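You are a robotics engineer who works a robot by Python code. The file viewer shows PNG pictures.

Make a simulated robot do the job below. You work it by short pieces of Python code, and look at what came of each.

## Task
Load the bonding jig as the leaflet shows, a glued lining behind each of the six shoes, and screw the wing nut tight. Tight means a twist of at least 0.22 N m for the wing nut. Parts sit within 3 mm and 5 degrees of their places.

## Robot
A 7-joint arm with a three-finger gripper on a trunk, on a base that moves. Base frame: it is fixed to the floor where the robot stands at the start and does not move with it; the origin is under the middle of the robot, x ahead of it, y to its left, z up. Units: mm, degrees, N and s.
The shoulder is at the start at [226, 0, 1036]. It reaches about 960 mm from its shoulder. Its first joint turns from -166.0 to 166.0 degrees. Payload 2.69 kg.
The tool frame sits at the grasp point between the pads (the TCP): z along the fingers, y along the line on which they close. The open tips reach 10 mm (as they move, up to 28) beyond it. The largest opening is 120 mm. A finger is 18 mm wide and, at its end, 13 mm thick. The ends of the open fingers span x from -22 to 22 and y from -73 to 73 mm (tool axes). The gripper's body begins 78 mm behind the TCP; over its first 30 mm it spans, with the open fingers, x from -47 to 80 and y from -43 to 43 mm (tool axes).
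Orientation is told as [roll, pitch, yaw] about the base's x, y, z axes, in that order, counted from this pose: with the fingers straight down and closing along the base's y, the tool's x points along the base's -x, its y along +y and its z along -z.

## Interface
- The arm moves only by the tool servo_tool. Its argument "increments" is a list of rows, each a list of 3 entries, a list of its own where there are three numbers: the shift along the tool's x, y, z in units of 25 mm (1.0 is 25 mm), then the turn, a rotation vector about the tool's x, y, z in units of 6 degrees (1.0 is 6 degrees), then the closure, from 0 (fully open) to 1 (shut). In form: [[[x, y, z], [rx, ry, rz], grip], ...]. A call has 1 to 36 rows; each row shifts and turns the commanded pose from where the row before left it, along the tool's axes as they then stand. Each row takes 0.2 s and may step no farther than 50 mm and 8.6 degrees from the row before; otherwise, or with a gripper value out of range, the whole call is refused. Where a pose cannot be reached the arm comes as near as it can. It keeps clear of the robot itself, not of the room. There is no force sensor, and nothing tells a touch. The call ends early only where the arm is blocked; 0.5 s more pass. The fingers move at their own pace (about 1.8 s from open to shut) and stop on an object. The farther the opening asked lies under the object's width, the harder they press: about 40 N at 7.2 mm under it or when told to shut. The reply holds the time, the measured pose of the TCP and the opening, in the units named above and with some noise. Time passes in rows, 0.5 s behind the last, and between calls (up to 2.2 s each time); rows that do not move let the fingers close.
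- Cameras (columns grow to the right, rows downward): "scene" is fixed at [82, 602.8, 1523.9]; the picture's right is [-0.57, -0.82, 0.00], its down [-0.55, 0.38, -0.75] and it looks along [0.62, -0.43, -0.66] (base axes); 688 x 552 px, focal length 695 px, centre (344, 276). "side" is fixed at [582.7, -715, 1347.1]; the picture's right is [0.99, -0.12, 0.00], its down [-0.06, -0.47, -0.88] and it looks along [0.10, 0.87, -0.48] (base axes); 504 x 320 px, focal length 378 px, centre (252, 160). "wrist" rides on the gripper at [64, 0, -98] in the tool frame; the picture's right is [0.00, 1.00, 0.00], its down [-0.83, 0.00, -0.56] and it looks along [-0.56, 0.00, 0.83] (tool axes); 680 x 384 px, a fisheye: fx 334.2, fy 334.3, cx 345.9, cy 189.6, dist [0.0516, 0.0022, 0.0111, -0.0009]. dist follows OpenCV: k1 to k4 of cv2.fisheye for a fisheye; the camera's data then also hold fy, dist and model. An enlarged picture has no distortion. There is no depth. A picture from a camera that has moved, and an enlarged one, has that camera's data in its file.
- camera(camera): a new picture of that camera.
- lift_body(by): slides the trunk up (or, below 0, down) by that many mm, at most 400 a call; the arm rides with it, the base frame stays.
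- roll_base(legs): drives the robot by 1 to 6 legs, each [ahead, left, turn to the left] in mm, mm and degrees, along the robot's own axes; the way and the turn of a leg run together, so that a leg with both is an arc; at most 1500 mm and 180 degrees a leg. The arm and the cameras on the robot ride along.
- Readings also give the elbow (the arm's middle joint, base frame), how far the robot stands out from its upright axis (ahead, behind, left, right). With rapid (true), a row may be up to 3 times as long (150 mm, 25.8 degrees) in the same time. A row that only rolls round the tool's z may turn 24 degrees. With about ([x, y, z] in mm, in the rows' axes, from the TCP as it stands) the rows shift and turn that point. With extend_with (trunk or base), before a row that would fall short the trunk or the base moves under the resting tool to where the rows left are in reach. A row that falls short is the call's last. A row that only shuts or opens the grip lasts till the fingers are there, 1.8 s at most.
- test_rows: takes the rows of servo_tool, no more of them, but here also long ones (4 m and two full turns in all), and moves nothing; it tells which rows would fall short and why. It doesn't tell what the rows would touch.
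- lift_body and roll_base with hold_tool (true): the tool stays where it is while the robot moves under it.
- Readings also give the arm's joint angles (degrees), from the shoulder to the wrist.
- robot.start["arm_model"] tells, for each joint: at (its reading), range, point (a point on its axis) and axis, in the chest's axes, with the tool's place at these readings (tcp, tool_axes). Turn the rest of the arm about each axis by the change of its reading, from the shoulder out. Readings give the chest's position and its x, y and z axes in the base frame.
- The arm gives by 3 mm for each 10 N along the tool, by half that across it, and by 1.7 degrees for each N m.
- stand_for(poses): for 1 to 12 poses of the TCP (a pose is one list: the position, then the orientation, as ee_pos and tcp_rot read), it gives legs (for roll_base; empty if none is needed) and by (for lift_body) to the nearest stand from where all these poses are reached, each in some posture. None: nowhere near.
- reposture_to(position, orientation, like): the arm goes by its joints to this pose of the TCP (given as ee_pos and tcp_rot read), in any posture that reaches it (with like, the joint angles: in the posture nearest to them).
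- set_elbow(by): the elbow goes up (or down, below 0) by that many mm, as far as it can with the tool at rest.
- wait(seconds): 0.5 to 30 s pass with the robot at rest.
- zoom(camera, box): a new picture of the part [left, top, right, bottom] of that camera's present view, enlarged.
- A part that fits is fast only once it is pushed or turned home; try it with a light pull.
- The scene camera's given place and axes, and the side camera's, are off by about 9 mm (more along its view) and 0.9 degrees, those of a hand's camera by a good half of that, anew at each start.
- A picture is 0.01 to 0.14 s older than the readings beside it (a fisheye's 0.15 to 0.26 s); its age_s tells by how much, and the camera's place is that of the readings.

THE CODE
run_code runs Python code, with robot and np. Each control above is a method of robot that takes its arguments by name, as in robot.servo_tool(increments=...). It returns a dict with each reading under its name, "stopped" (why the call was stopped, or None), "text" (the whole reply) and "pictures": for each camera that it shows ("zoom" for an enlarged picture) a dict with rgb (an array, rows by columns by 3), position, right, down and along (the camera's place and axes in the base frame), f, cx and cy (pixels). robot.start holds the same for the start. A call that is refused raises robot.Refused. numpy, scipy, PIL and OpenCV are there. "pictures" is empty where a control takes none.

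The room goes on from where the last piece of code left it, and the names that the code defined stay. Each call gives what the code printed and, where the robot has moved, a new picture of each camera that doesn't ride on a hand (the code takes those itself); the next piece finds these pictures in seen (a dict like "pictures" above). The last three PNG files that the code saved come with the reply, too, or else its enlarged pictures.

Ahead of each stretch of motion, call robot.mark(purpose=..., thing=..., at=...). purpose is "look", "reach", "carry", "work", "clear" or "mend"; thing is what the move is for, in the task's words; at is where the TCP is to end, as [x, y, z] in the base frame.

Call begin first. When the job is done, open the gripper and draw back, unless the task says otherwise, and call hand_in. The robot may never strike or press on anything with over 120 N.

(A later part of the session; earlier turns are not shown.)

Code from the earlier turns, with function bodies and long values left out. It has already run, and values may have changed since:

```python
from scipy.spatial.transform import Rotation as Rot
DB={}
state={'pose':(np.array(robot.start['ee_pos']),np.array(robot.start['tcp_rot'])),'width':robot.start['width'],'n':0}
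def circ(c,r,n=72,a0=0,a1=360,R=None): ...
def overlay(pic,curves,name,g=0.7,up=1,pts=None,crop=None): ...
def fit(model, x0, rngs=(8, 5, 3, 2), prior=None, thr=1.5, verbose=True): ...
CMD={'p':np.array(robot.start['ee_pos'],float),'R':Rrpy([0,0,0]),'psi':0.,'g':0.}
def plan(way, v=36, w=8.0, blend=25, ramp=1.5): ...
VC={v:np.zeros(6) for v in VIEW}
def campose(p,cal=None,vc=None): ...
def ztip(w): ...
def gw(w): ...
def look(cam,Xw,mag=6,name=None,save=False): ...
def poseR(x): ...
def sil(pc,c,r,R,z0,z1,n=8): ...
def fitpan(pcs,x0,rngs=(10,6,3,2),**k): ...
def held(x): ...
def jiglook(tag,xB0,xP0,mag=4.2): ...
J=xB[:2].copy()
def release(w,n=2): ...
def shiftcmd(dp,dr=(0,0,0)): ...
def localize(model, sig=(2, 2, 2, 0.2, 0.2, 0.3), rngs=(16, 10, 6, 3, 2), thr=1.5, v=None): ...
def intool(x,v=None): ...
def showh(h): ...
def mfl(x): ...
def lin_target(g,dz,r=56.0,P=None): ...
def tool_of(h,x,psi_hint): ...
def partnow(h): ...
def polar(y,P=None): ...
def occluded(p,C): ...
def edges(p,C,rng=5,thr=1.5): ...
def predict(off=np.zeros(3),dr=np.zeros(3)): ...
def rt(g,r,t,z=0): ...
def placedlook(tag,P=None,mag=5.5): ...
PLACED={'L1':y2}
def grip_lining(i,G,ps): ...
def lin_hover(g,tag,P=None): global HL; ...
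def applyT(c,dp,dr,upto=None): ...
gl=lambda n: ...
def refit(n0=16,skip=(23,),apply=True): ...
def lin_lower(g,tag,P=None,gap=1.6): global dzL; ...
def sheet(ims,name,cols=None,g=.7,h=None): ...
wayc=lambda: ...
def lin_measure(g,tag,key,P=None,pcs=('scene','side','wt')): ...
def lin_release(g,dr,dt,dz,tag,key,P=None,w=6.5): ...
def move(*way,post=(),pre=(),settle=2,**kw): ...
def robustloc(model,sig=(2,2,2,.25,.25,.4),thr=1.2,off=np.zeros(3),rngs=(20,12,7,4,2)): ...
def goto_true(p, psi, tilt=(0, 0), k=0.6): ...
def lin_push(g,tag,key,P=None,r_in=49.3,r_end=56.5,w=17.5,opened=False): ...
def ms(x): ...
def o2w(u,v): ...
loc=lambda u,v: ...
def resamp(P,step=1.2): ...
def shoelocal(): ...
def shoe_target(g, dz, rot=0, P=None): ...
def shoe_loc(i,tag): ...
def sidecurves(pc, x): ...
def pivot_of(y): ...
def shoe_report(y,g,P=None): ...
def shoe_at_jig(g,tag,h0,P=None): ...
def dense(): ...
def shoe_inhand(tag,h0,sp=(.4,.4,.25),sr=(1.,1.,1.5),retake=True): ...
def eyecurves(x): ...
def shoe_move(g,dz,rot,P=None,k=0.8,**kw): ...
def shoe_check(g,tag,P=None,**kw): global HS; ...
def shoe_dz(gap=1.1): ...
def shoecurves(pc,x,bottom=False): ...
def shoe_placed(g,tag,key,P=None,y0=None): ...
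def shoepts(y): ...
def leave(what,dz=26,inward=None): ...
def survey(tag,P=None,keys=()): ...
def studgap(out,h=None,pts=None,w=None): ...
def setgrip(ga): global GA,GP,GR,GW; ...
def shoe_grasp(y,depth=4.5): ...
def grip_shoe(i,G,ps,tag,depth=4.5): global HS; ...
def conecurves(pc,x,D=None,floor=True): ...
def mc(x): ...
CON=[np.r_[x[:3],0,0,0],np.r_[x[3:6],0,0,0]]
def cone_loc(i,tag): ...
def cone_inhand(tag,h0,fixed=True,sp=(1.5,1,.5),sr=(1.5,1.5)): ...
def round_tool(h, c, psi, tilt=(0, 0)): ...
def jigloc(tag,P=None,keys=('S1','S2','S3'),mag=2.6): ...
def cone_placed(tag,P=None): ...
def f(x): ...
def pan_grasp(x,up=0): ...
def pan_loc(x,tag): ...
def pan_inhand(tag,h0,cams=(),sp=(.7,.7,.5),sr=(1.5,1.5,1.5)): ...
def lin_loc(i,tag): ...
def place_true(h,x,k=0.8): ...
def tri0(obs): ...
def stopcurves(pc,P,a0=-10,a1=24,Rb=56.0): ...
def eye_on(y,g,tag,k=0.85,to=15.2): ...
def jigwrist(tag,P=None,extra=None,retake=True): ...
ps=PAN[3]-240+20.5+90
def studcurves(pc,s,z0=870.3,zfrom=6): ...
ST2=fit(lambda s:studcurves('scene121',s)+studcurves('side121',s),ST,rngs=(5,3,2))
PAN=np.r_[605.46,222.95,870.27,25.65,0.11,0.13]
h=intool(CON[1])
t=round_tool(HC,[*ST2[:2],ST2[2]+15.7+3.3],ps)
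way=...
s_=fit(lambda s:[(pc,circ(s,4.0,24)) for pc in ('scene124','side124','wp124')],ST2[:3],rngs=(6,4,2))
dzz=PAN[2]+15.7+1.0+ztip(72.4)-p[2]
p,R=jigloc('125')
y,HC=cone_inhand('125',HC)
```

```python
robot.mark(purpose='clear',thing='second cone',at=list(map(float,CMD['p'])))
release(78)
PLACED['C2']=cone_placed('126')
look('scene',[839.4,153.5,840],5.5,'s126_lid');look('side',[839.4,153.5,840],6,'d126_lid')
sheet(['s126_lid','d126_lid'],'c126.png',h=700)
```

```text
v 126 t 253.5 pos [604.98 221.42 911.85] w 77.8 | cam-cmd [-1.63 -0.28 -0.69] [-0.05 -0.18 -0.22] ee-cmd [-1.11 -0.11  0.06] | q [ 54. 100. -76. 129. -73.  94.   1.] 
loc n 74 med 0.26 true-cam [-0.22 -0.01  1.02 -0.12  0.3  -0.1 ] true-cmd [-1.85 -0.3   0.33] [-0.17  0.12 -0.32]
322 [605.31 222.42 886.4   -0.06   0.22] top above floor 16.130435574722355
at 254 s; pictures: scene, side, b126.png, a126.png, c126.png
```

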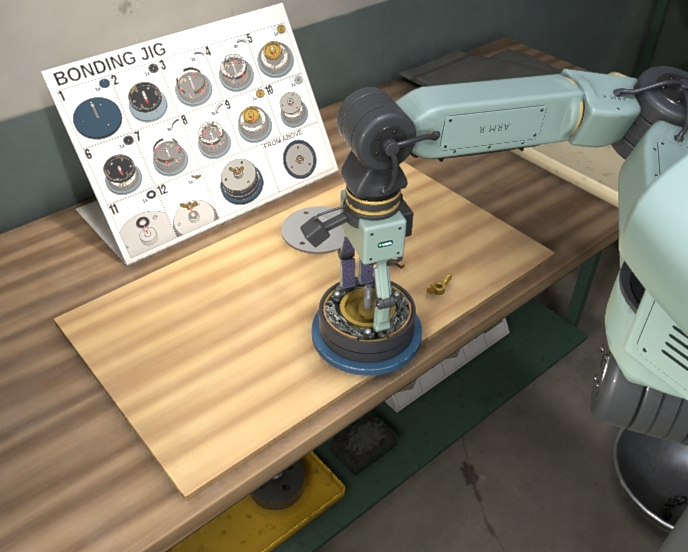

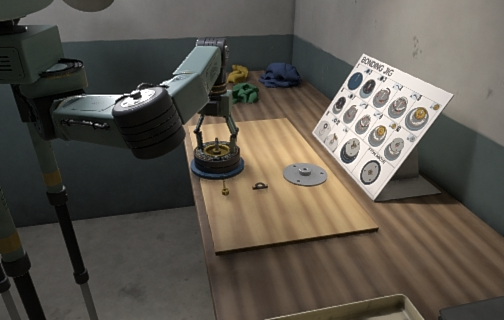

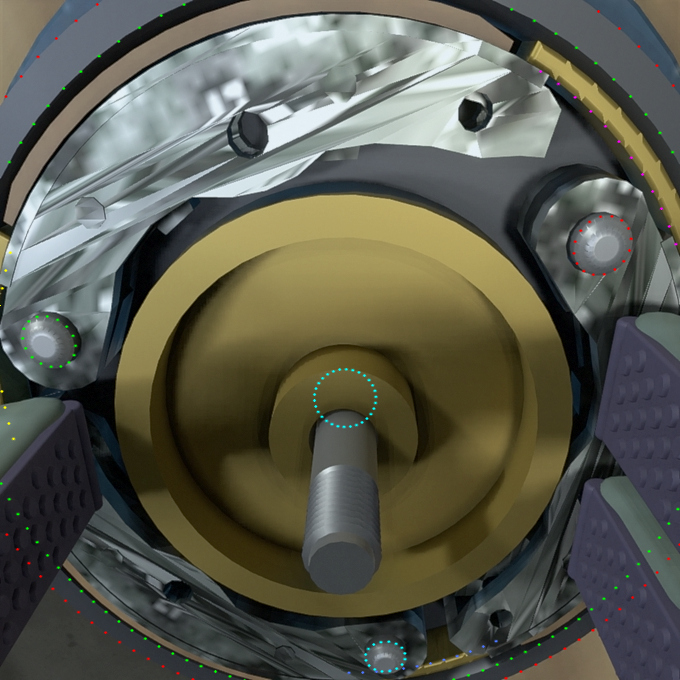

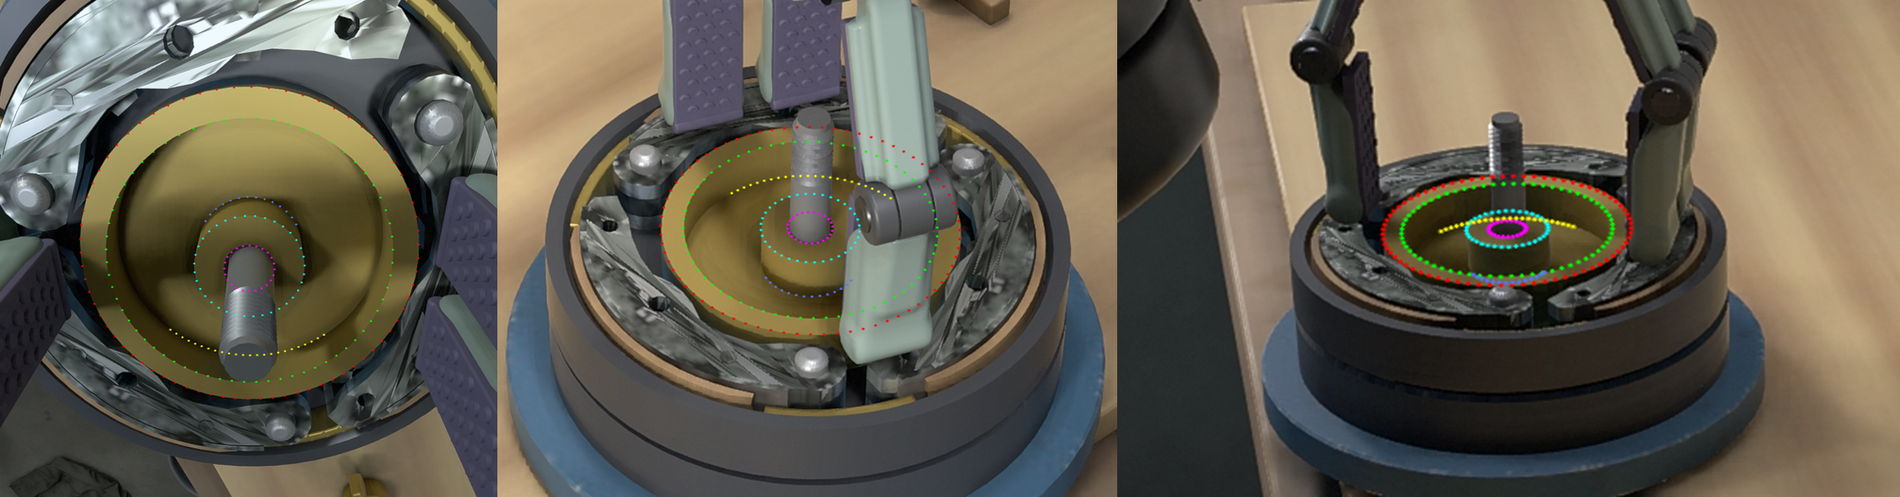

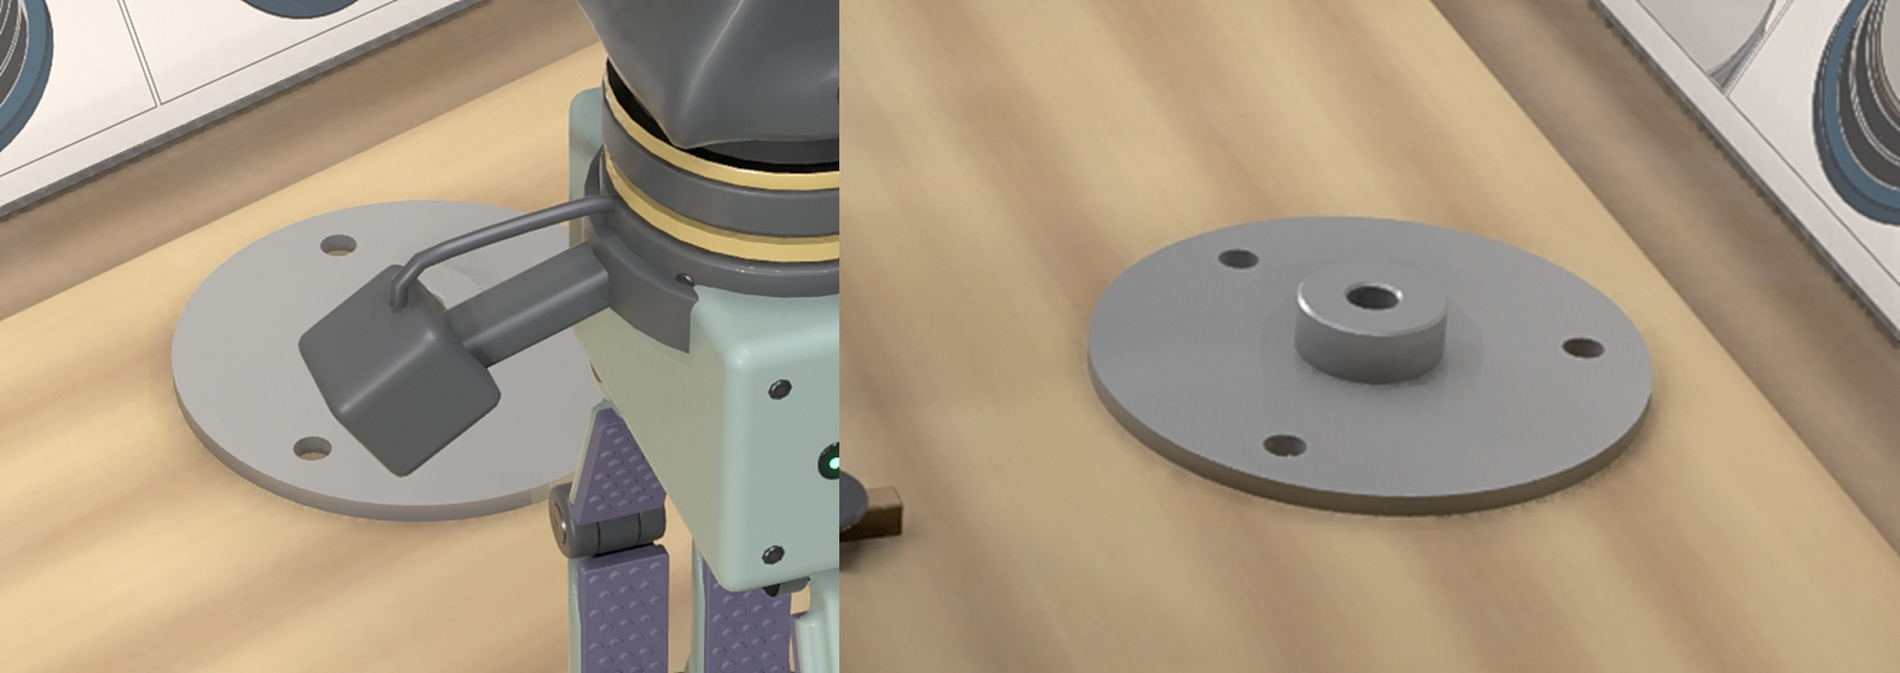

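```python
print([k for k in DB if 'lid' in k])
LID_D=dict(Ro=60.,Rh=15.9,hh=12.7,rc=5.5,rh=4.47,Rp=46.4,ch=0.8)
def lidcurves(pc,x,D=None):
    D=D or LID_D;R=poseR(x);c=np.array(x[:3]);z=R[:,2];o=campose(DB[pc])[0];d=R.T@(o-c);a=np.degrees(np.arctan2(d[1],d[0]))
    L=[circ(c,D['Ro'],120,R=R),circ(c,D['Rh'],20,a-65,a+65,R=R),circ(c+z*(D['hh']-D['ch']/2),D['Rh']-D['ch']/2,20,a+115,a+245,R=R),circ(c+z*(D['hh']-0.4),D['rc']+.2,24,R=R)]
    L+=[circ(c+R@[D['Rp']*np.cos(t),D['Rp']*np.sin(t),0],D['rh'],24,R=R) for t in np.radians([0,120,240])]
    L+=sil(pc,c,D['Rh'],R,1,D['hh']-2)
    return [(pc,C) for C in L]
pcs=['s126_lid','d126_lid']+[k for k in DB if 'lid' in k and DB[k]['cam']=='scene' and k!='s126_lid']
def ml(x):
    D=dict(LID_D,Ro=x[4],Rh=x[5],hh=x[6],rc=x[7],rh=x[8],Rp=x[9])
    return sum([lidcurves(pc,[*x[:4],0,0],D) for pc in pcs],[])
x=fit(ml,[839.4,153.5,837.2,-6,60,15.9,12.7,5.5,4.47,46.4],rngs=(8,5,3,2))
LID_D.update(Ro=x[4],Rh=x[5],hh=x[6],rc=x[7],rh=x[8],Rp=x[9]);LID=np.r_[x[:4],0,0]
sheet([overlay(pc,[C for q,C in lidcurves(pc,LID)],None,up=2) for pc in (pcs[-1],pcs[1])],'c126.png',h=700)
```

```text
['sc_lid', 'sd_lid', 'w0_lid', 's126_lid', 'd126_lid']
fit n 439 med 0.2 [839.18 153.16 836.95  -5.75  60.12  16.08  12.91   5.22   4.42  46.29]
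at 254 s; pictures: c126.png
```

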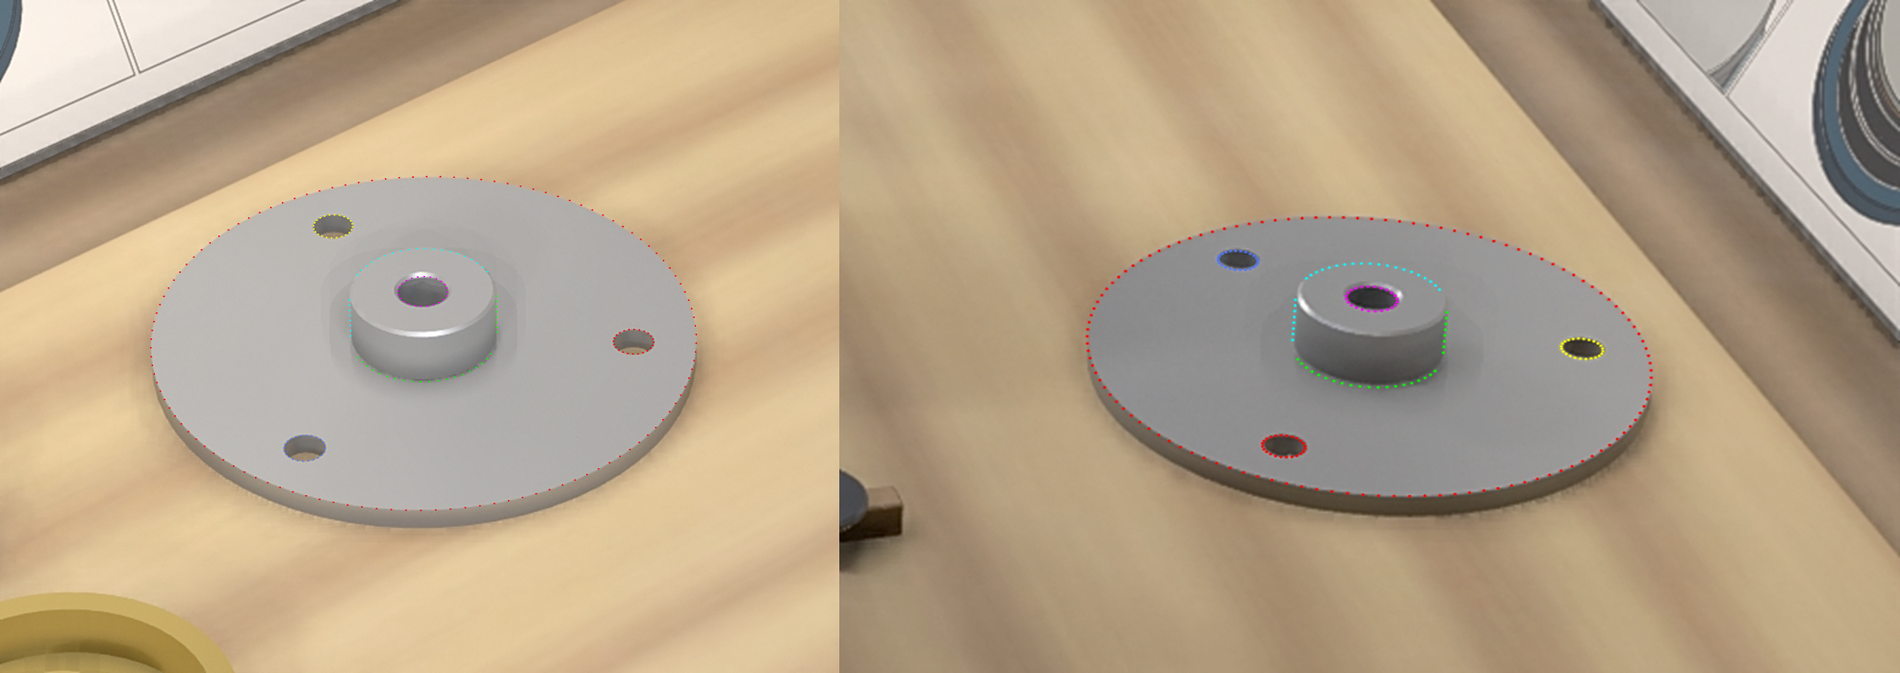

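```python
G=LID[:3]+[0,0,ztip(31.5)+3.2];ps=-112
way=[dict(dp=[0,0,25],v=14,b=5),dict(dp=[4,0,36],v=22,b=14),dict(p=[730,185,965],psi=-108,g=gw(44),b=50),dict(p=G+[-8,2,48],psi=ps,tilt=(0,0),b=22),dict(p=G+[0,0,12],v=20,b=4),dict(p=G,v=8)]
out=plan(way);print(len(out),studgap(out));assert studgap(out)>8
robot.mark(purpose='reach',thing='lid',at=list(map(float,G)))
move(*way,check=True)
def lid_loc(tag):
    look('wrist',LID[:3]+CMD['R'][:,0]*12,2.0,'wl'+tag)
    p,R=robustloc(lambda:lidcurves('wl'+tag,LID),sig=(2,2,2,.1,.1,.3),thr=1.2)
    sheet([overlay('wl'+tag,[C for q,C in lidcurves('wl'+tag,LID)],None,g=1)],f'b{tag}.png');return p,R
p,R=lid_loc('127');print(p-G)
placedlook('127');sheet(['scene127','side127'],'a127.png',h=700)
x=fitpan(['scene127','side127'],PAN,rngs=(3,2))
```

```text
15 32.18074081893106
v 127 t 257.0 pos [837.32 151.09 867.12] w 43.5 | cam-cmd [-1.87 -2.07 -1.01] [ 0.15  0.19 -0.17] ee-cmd [-0.88 -1.66 -1.44] | q [ 41.  96. -87.  83. -84.  94. -25.] 
loc n 157 med 0.23 true-cam [ 0.72  0.13 -1.65 -0.04  0.04  0.39] true-cmd [-1.15 -1.94 -2.66] [0.11 0.23 0.22]
[-1.15 -1.94 -2.66]
fit n 397 med 0.35 [605.36 223.12 870.34  25.72   0.18   0.26]
at 257 s; pictures: scene, side, b127.png, a127.png
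```

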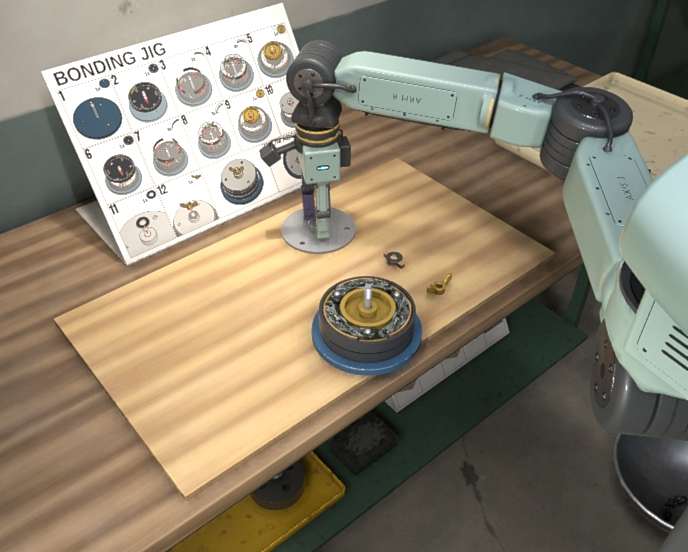

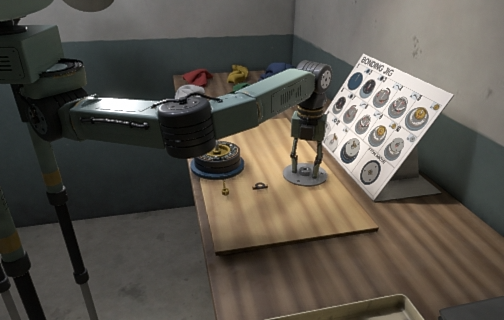

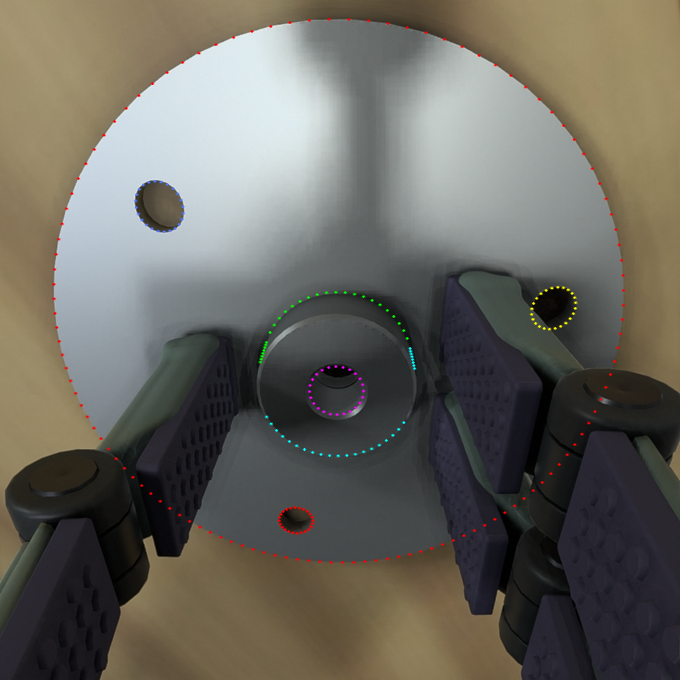

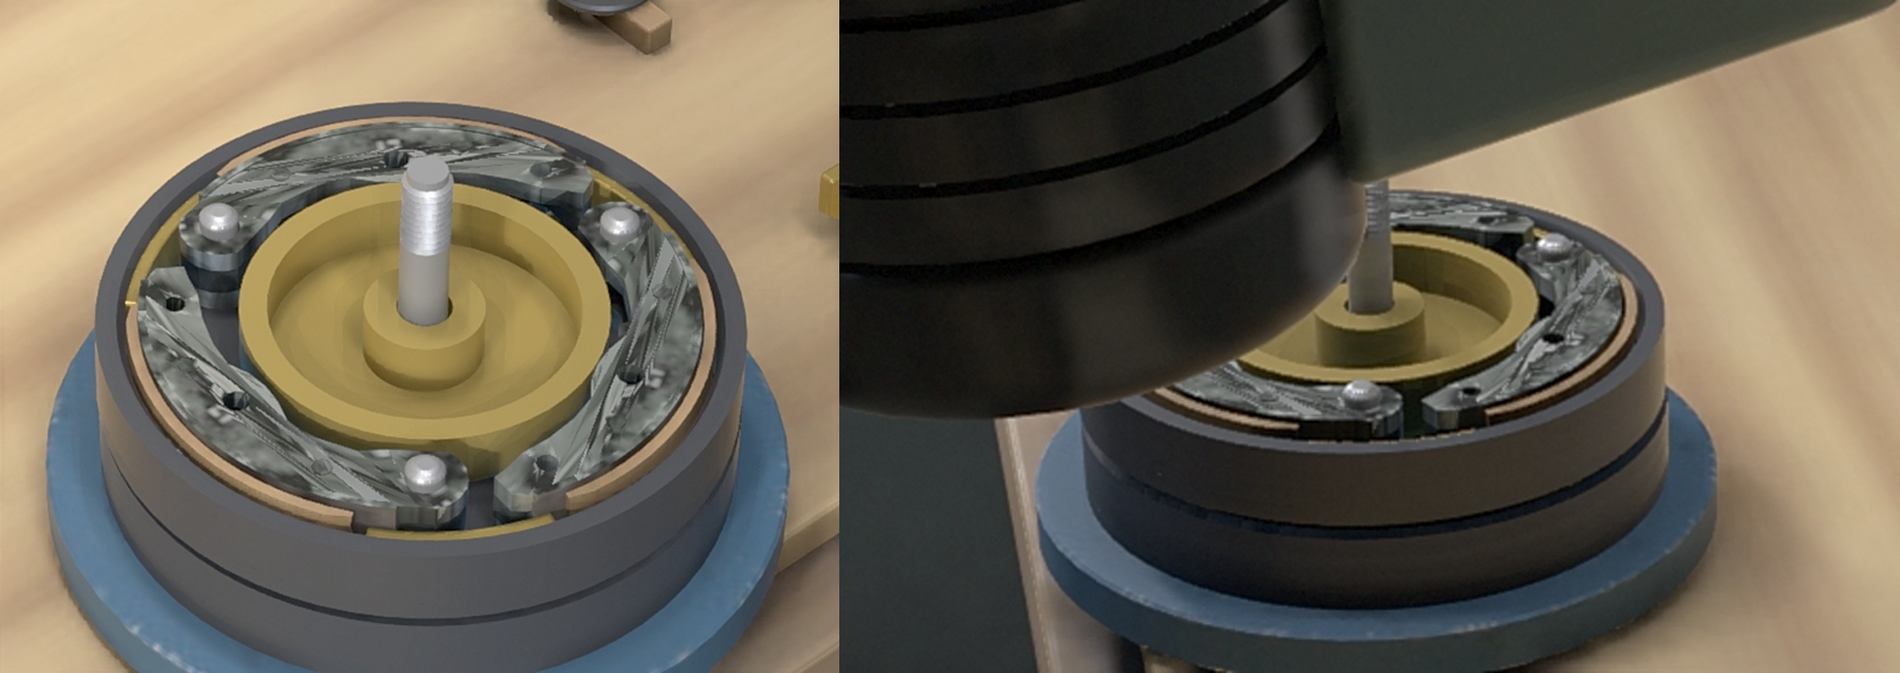

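```python
shiftcmd(np.array([-1.5,-0.6,-0.5]),np.zeros(3));print(CMD)
move(goto_true(G+[0,0,-0.8],ps,k=0.7),v=3)
p,R=lid_loc('128');print(p-G)
assert np.abs((p-G)[:2]).max()<1.5 and -2.7<(p-G)[2]<1.5
h=intool(LID);HD=(h[0]*[1,0,1],h[1])
move(pre=[gw(20)]*2);assert 28<state['width']<33.5
VC[state['n']]=VC[128].copy()
def lid_inhand(tag,h0,cams=(),sp=(1.,1.,.7),sr=(1.5,1.5,2.)):
    y=partnow(h0);v=state['n'];pcs=['wl'+tag]
    look('wrist',y[:3]+CMD['R'][:,0]*12,2.0,'wl'+tag)
    for c in cams: look(c,y[:3]-[0,0,5],5.5,c+tag);pcs.append(c+tag)
    def pri(y_):
        h=intool(y_,v);return np.r_[(h[0]-h0[0])/sp,np.degrees(Rot.from_matrix(h[1]@h0[1].T).as_rotvec())/sr]
    mdl=lambda y:sum([lidcurves(pc,y) for pc in pcs],[]);best=None
    for rg in ((16,10,6,3,2),(6,3,2)):
        y2=fit(mdl,y,rngs=rg,thr=1.2,prior=pri,verbose=False);sc=sum(len(edges(DB[pc],C,1.5,1.2)[0]) for pc,C in mdl(y2))
        if best is None or sc>best[0]: best=(sc,y2)
    y2=best[1];h=intool(y2,v);print('score',best[0],'in tool',h[0],'turn in hand',np.degrees(Rot.from_matrix(h[1]@h0[1].T).as_rotvec()))
    sheet([overlay(pc,[C for q,C in lidcurves(pc,y2)],None,g=.9) for pc in pcs],f'b{tag}.png',h=650);return y2,h
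y,HD=lid_inhand('129',HD);print(y-LID)
```

```text
{'p': array([837.68, 152.56, 867.64]), 'R': array([[ 0.37,  0.93,  0.  ],
       [ 0.93, -0.37,  0.  ],
       [ 0.  ,  0.  , -1.  ]]), 'psi': -112.0, 'g': 0.6333333333333333, 'tilt': array([0., 0.])}
v 128 t 257.9 pos [839.65 153.44 868.89] w 43.5 | cam-cmd [ 0.71 -0.66  0.03] [0.16 0.33 0.07] ee-cmd [-0.14 -1.4   0.15] | q [ 41.  96. -87.  83. -84.  94. -25.] 
loc n 147 med 0.21 true-cam [-0.49 -0.42 -1.18 -0.03  0.02 -0.12] true-cmd [ 0.22 -1.08 -1.15] [ 0.13  0.35 -0.05]
[-0.03 -0.14 -0.44]
v 129 t 259.1 pos [839.95 154.86 867.8 ] w 30.7 | cam-cmd [ 1.01  0.76 -1.05] [ 0.01 -0.    0.1 ] ee-cmd [-0.14 -1.5   0.15] | q [ 41.  96. -87.  83. -84.  94. -25.] 
score 126 in tool [ 0.27  0.08 30.85] turn in hand [ 0.31  0.16 -0.  ]
[ 0.54  1.45 -1.18  0.03  0.11 -0.11]
at 259 s; pictures: scene, side, b128.png, b129.png
```

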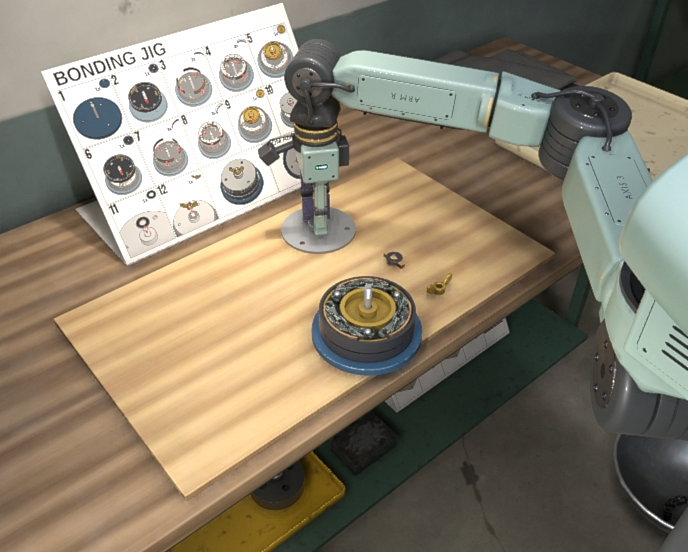

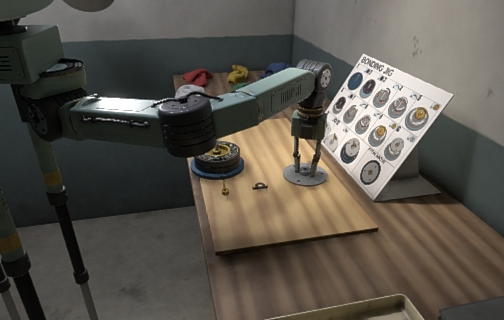

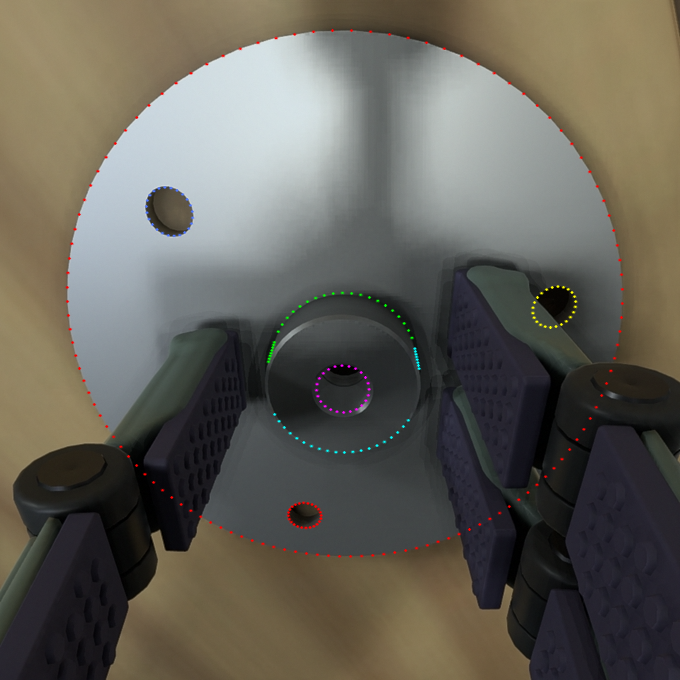

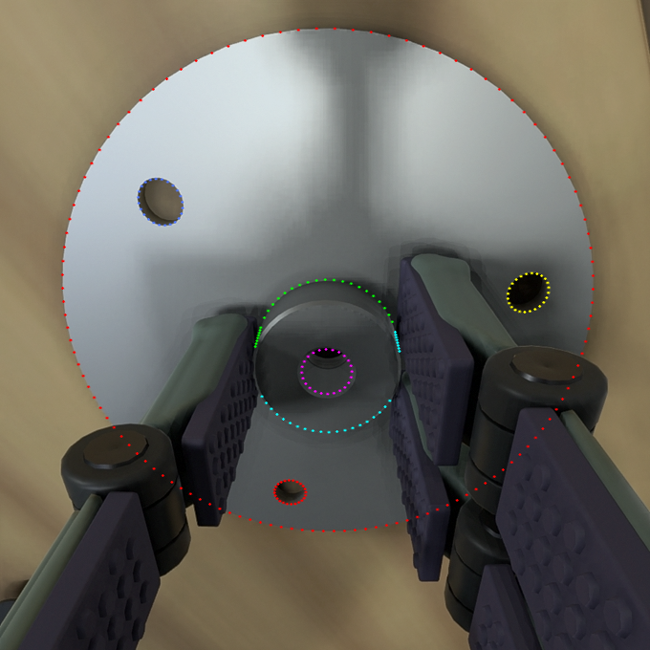

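```python
YL=25.68
t=tool_of(HD,np.r_[ST2[:2],ST2[2]+4+4,YL,0,0],-80);print(t)
way=[dict(dp=[0,0,25],v=14,b=15),dict(p=[745,180,970],psi=-98,b=40),dict(p=t['p']+[9,-3,9],psi=t['psi'],tilt=t['tilt'],b=8),dict(p=t['p'],v=6)]
robot.mark(purpose='carry',thing='lid',at=list(map(float,t['p']-[0,0,40])))
move(*way,check=True)
def lidlook(tag,x0):
    pcs=[]
    for c in ('scene','side'): look(c,np.r_[J,x0[2]-3],5.5,c+tag);pcs.append(c+tag)
    x=fit(lambda x:sum([lidcurves(pc,x) for pc in pcs],[]),x0,rngs=(10,6,3,2),thr=1.2)
    sheet([overlay(pc,[C for _,C in lidcurves(pc,x)],None,up=2,g=.8) for pc in pcs],f'a{tag}.png',h=700);return x
y,HD=lid_inhand('130',HD);x=lidlook('130',y);print(y,x[:3]-ST2[:3])
```

```text
{'p': array([605.63, 222.  , 961.11]), 'psi': np.float64(-80.76795289979415), 'tilt': array([-0.16, -0.14])}
v 130 t 262.2 pos [605.59 221.44 961.36] w 30.7 | cam-cmd [-0.04 -0.56  0.26] [ 0.04 -0.07  0.07] ee-cmd [ 0.17 -0.4   1.99] | q [ 54. 105. -70. 126. -66.  97. -23.] 
score 131 in tool [ 0.28  0.07 30.77] turn in hand [-0.06  0.09  0.15]
fit n 303 med 0.23 [605.34 221.24 931.34  25.47   0.09  -0.04]
[605.72 221.67 930.59  25.6    0.15  -0.12] [-0.41 -0.96  9.09]
at 262 s; pictures: scene, side, b130.png, a130.png
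```

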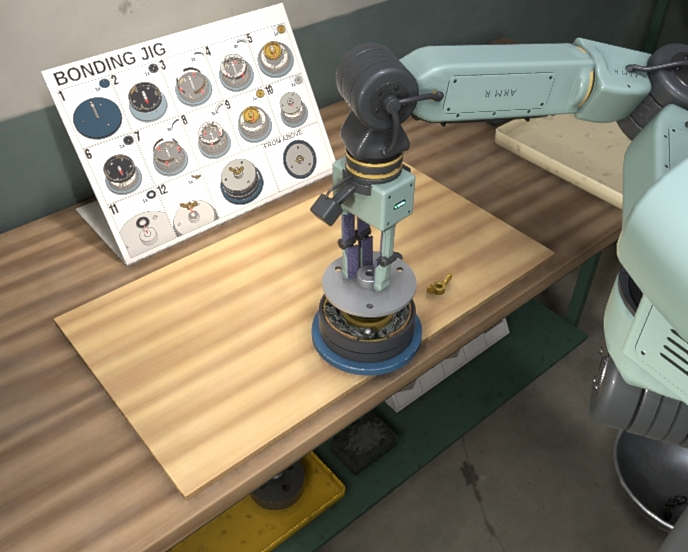

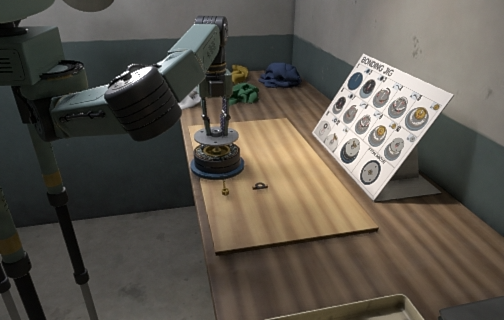

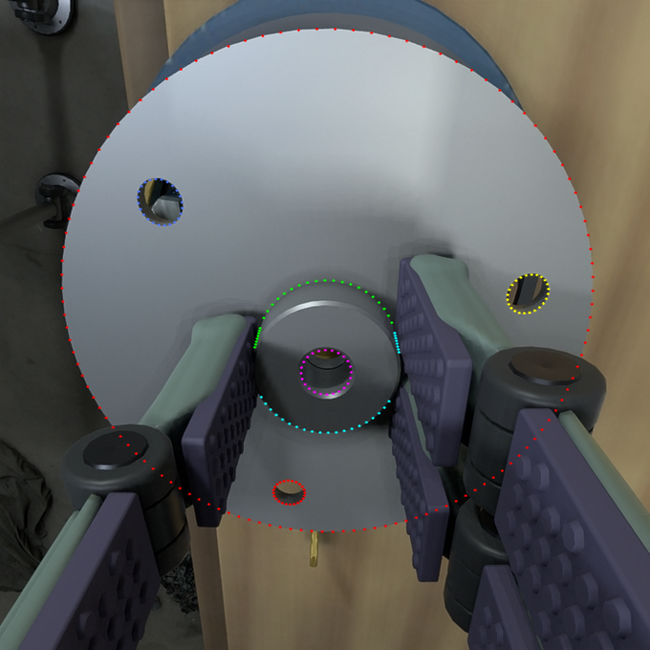

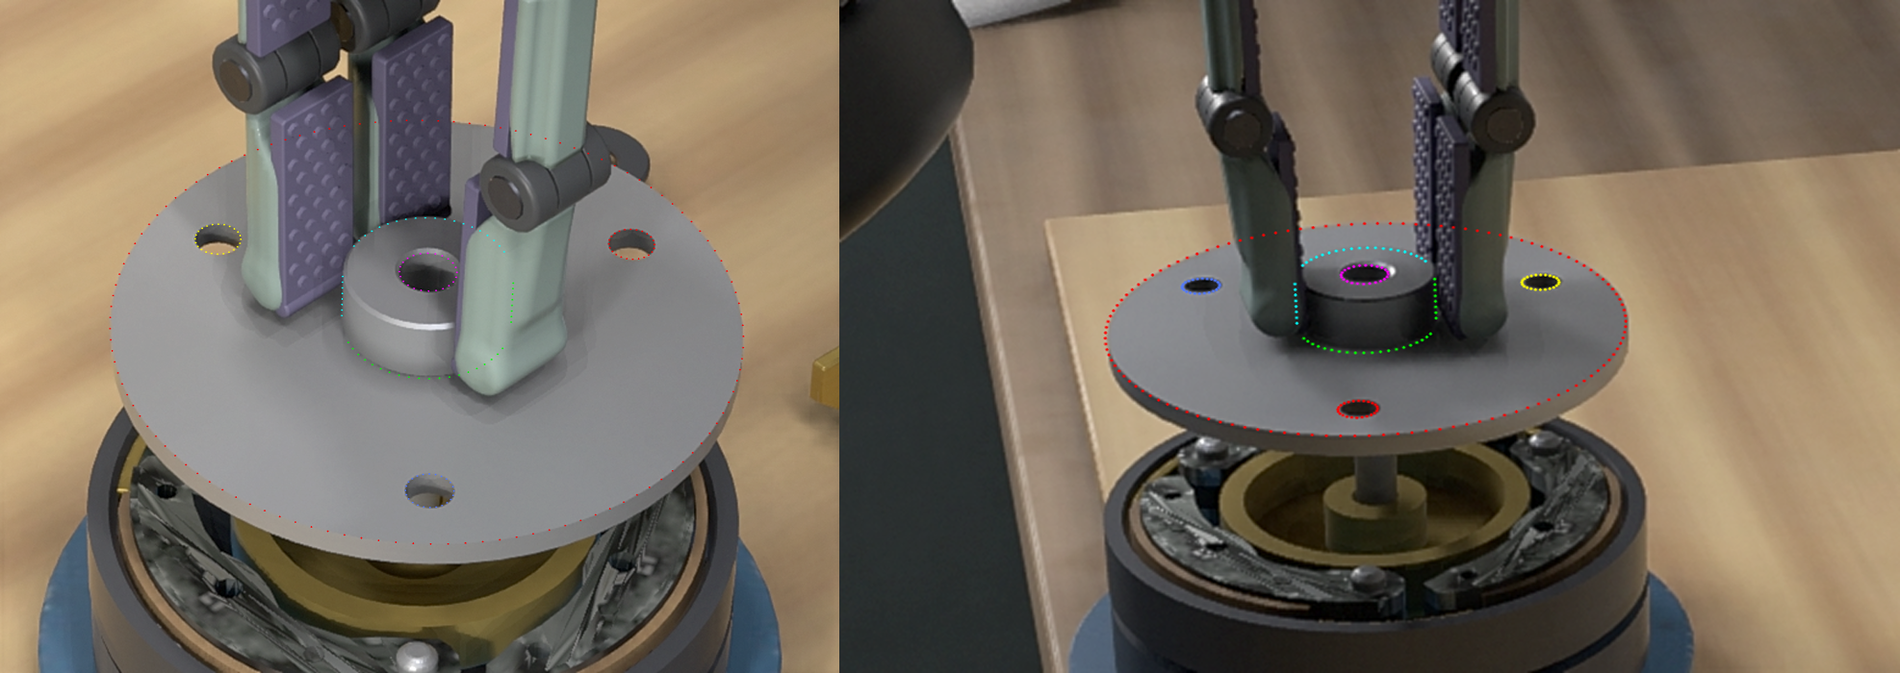

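```python
move(dict(dp=[0.3,0.8,-2.5],psi=CMD['psi']+0.15,v=2,b=.4),dict(dp=[0,0,-3.7],v=2))
x=lidlook('131',x+[.3,.8,-6.2,.15,0,0]);print(x[:3]-ST2[:3])
```

```text
v 131 t 263.7 pos [605.96 222.93 955.65] w 30.1 | cam-cmd [0.03 0.13 0.75] [-0.13 -0.04 -0.16] ee-cmd [ 0.77  0.6  -0.21] | q [ 54. 105. -71. 126. -67.  96. -23.] 
fit n 312 med 0.22 [606.05 223.12 924.58  24.91  -1.8    0.25]
[0.31 0.92 2.32]
at 264 s; pictures: scene, side, a131.png
```

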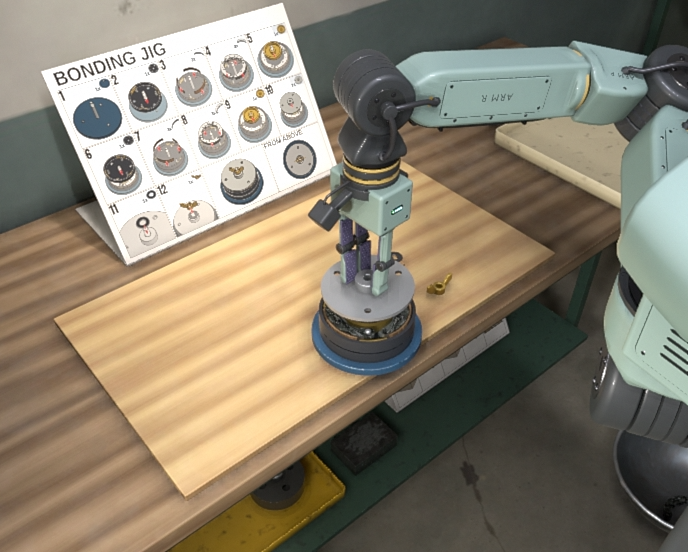

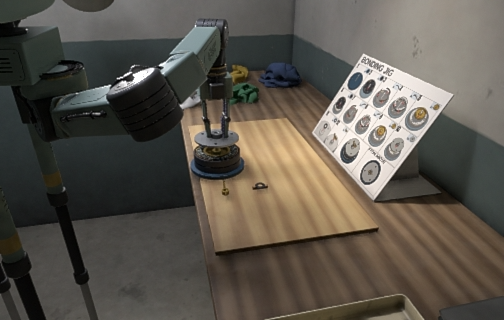

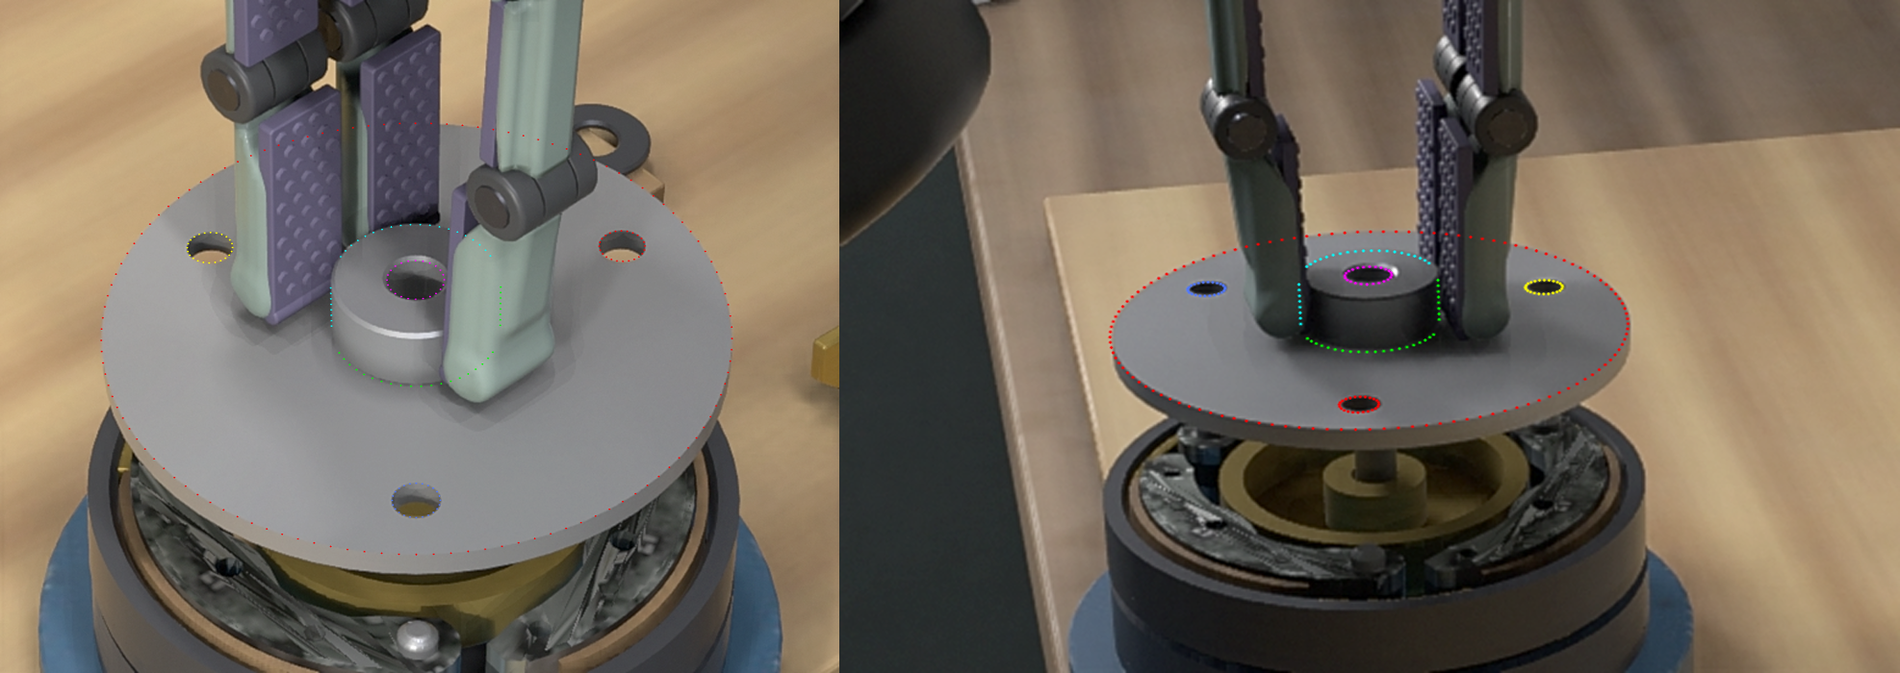

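```python
H=held(x)
t=tool_of(H,np.r_[ST2[0]+0.05,ST2[1]+0.15,x[2]+0.3,YL,0,0],CMD['psi']);print(t,CMD)
move(dict(t,v=1.5),w=1)
x=lidlook('132',np.r_[ST2[:2],x[2],YL,0,0]);print(x[:3]-ST2[:3])
```

```text
{'p': array([605.55, 221.08, 955.18]), 'psi': np.float64(-79.85201283065118), 'tilt': array([ 1.65, -0.37])} {'p': array([605.93, 222.8 , 954.91]), 'R': array([[-0.16,  0.99,  0.  ],
       [ 0.99,  0.16, -0.  ],
       [-0.  ,  0.  , -1.  ]]), 'psi': -80.61795289979415, 'g': 0.8333333333333334, 'tilt': array([-0.16, -0.14])}
v 132 t 265.0 pos [606.67 222.98 954.09] w 29.8 | cam-cmd [ 1.12  1.9  -1.09] [ 0.03 -0.08 -0.07] ee-cmd [ 0.65  1.62 -0.58] | q [ 55. 104. -70. 126. -67.  96. -24.] 
fit n 289 med 0.2 [605.97 223.1  923.59  21.26   0.5   -0.41]
[0.23 0.9  1.33]
at 265 s; pictures: scene, side, a132.png
```

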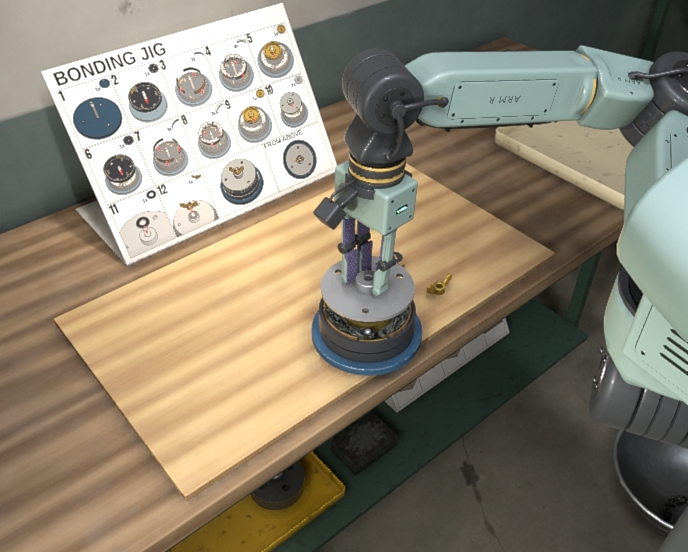

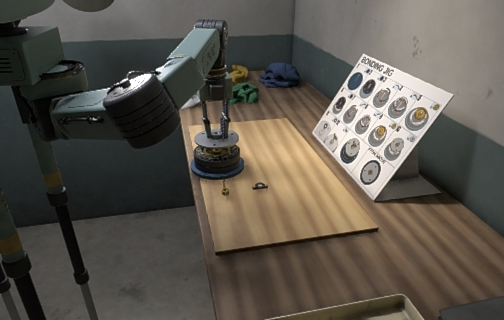

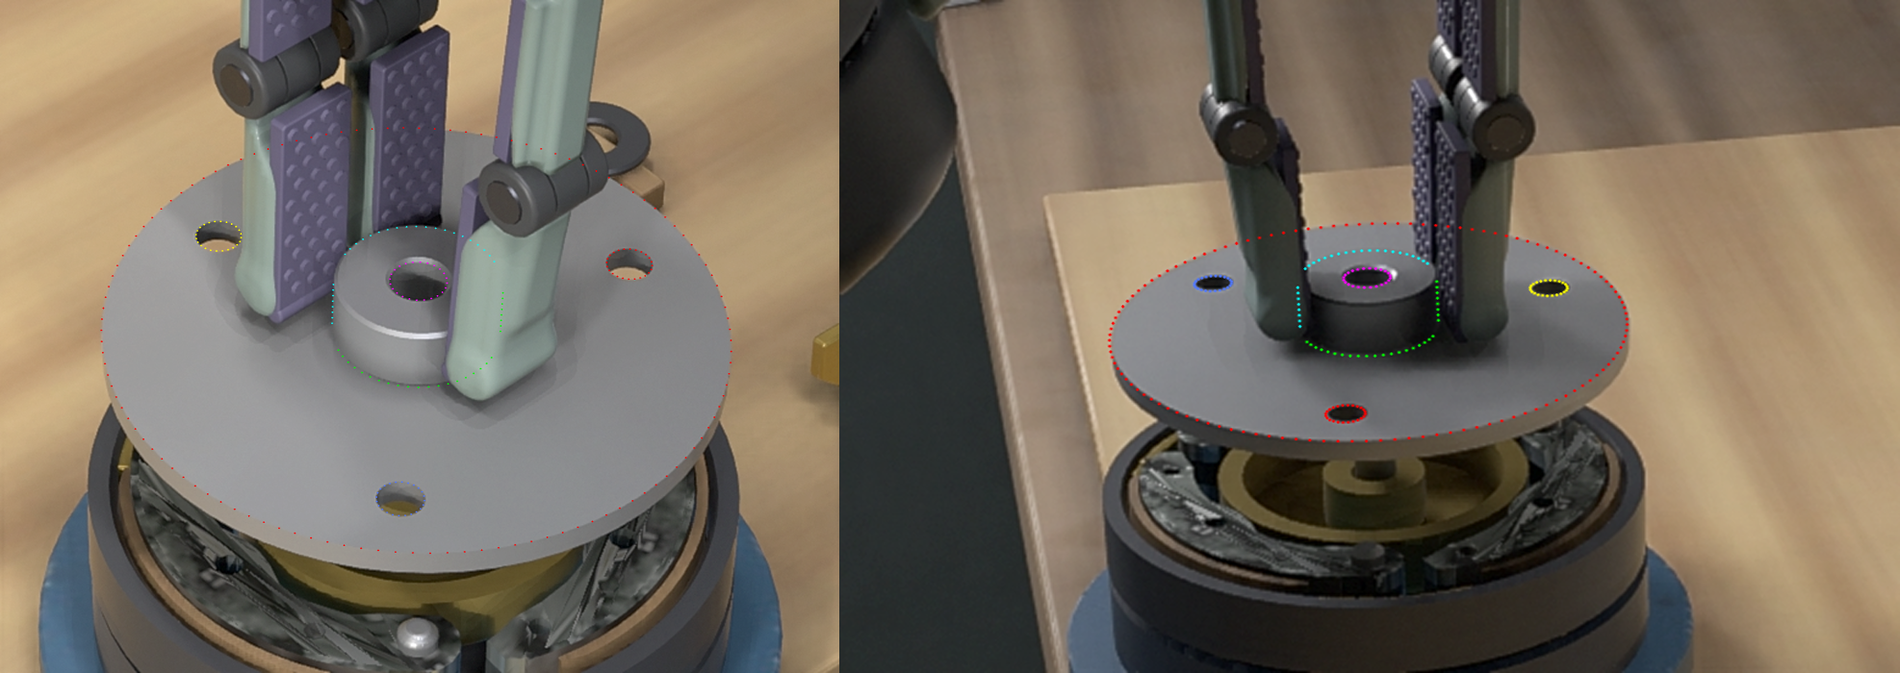

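```python
v=state['n'];h0=intool(x)
look('wrist',x[:3]+CMD['R'][:,0]*12,2.0,'wl132')
best=None
for dy in (-3,0,3):
    y2=fit(lambda y:lidcurves('wl132',y),x+[0,0,0,dy,0,0],rngs=(16,10,6,3,2),thr=1.2,verbose=False);sc=sum(len(edges(DB[pc],C,1.5,1.2)[0]) for pc,C in lidcurves('wl132',y2))
    if best is None or sc>best[0]: best=(sc,y2)
y2=best[1];h=intool(y2);print(best[0],'in tool',h[0],'turn',np.degrees(Rot.from_matrix(h[1]@HD[1].T).as_rotvec()),'was',HD[0])
Rt=poseR(x)@h[1].T;pt=x[:3]-Rt@h[0];print('true tool',pt,'true-cmd',pt-CMD['p'],np.degrees(Rot.from_matrix(Rt@CMD['R'].T).as_rotvec()))
look('wrist',x[:3]+[0,0,12],6,'wh132')
sheet([overlay('wl132',[C for q,C in lidcurves('wl132',y2)],None,g=.9),overlay('wh132',[],None,g=.5)],'b132.png')
xb=fit(lambda z:sum([[(pc,circ(np.r_[z[:2],845.5],75,90))] for pc in ('scene132','side132')],[]),J,rngs=(6,3,2));xb0=fit(lambda z:sum([[(pc,circ(np.r_[z[:2],845.5],75,90))] for pc in ('scene121','side121')],[]),J,rngs=(6,3,2))
```

```text
125 in tool [ 0.38  0.01 31.13] turn [ 0.16 -1.54  4.93] was [ 0.28  0.07 30.77]
true tool [605.79 221.76 954.69] true-cmd [ 0.23  0.68 -0.49] [ 0.13 -0.06 -0.25]
fit n 35 med 0.16 [605.9  222.37]
fit n 75 med 0.16 [605.96 222.28]
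at 265 s; pictures: b132.png
```

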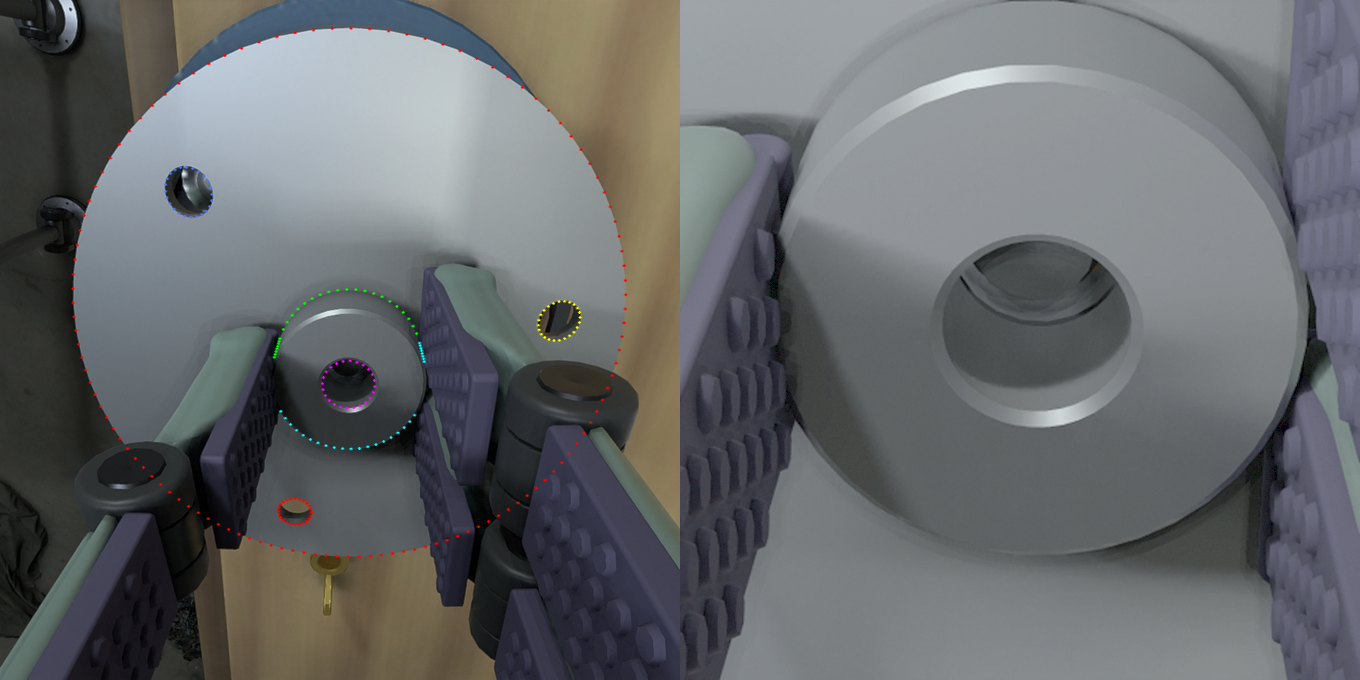

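```python
HD=h;H=held(x)
t=tool_of(H,np.r_[ST2[0]+0.05,ST2[1]+0.2,x[2]-0.5,YL,0.1,0],CMD['psi']);print(t)
move(dict(t,v=1.5),w=2)
x=lidlook('133',np.r_[ST2[:2],x[2]-.5,YL,0,0]);print(x[:3]-ST2[:3])
```

```text
{'p': array([605.73, 220.58, 954.7 ]), 'psi': np.float64(-75.43818893688653), 'tilt': array([1.24, 0.13])}
v 133 t 266.3 pos [606.82 221.5  953.41] w 29.8 | cam-cmd [ 1.09  0.92 -1.29] [ 0.1  -0.23 -0.23] ee-cmd [ 1.87  0.82 -0.7 ] | q [ 54. 103. -70. 126. -67.  97. -29.] 
fit n 307 med 0.19 [605.92 222.1  923.34  25.59   0.03  -0.  ]
[ 0.18 -0.1   1.08]
at 266 s; pictures: scene, side, a133.png
```

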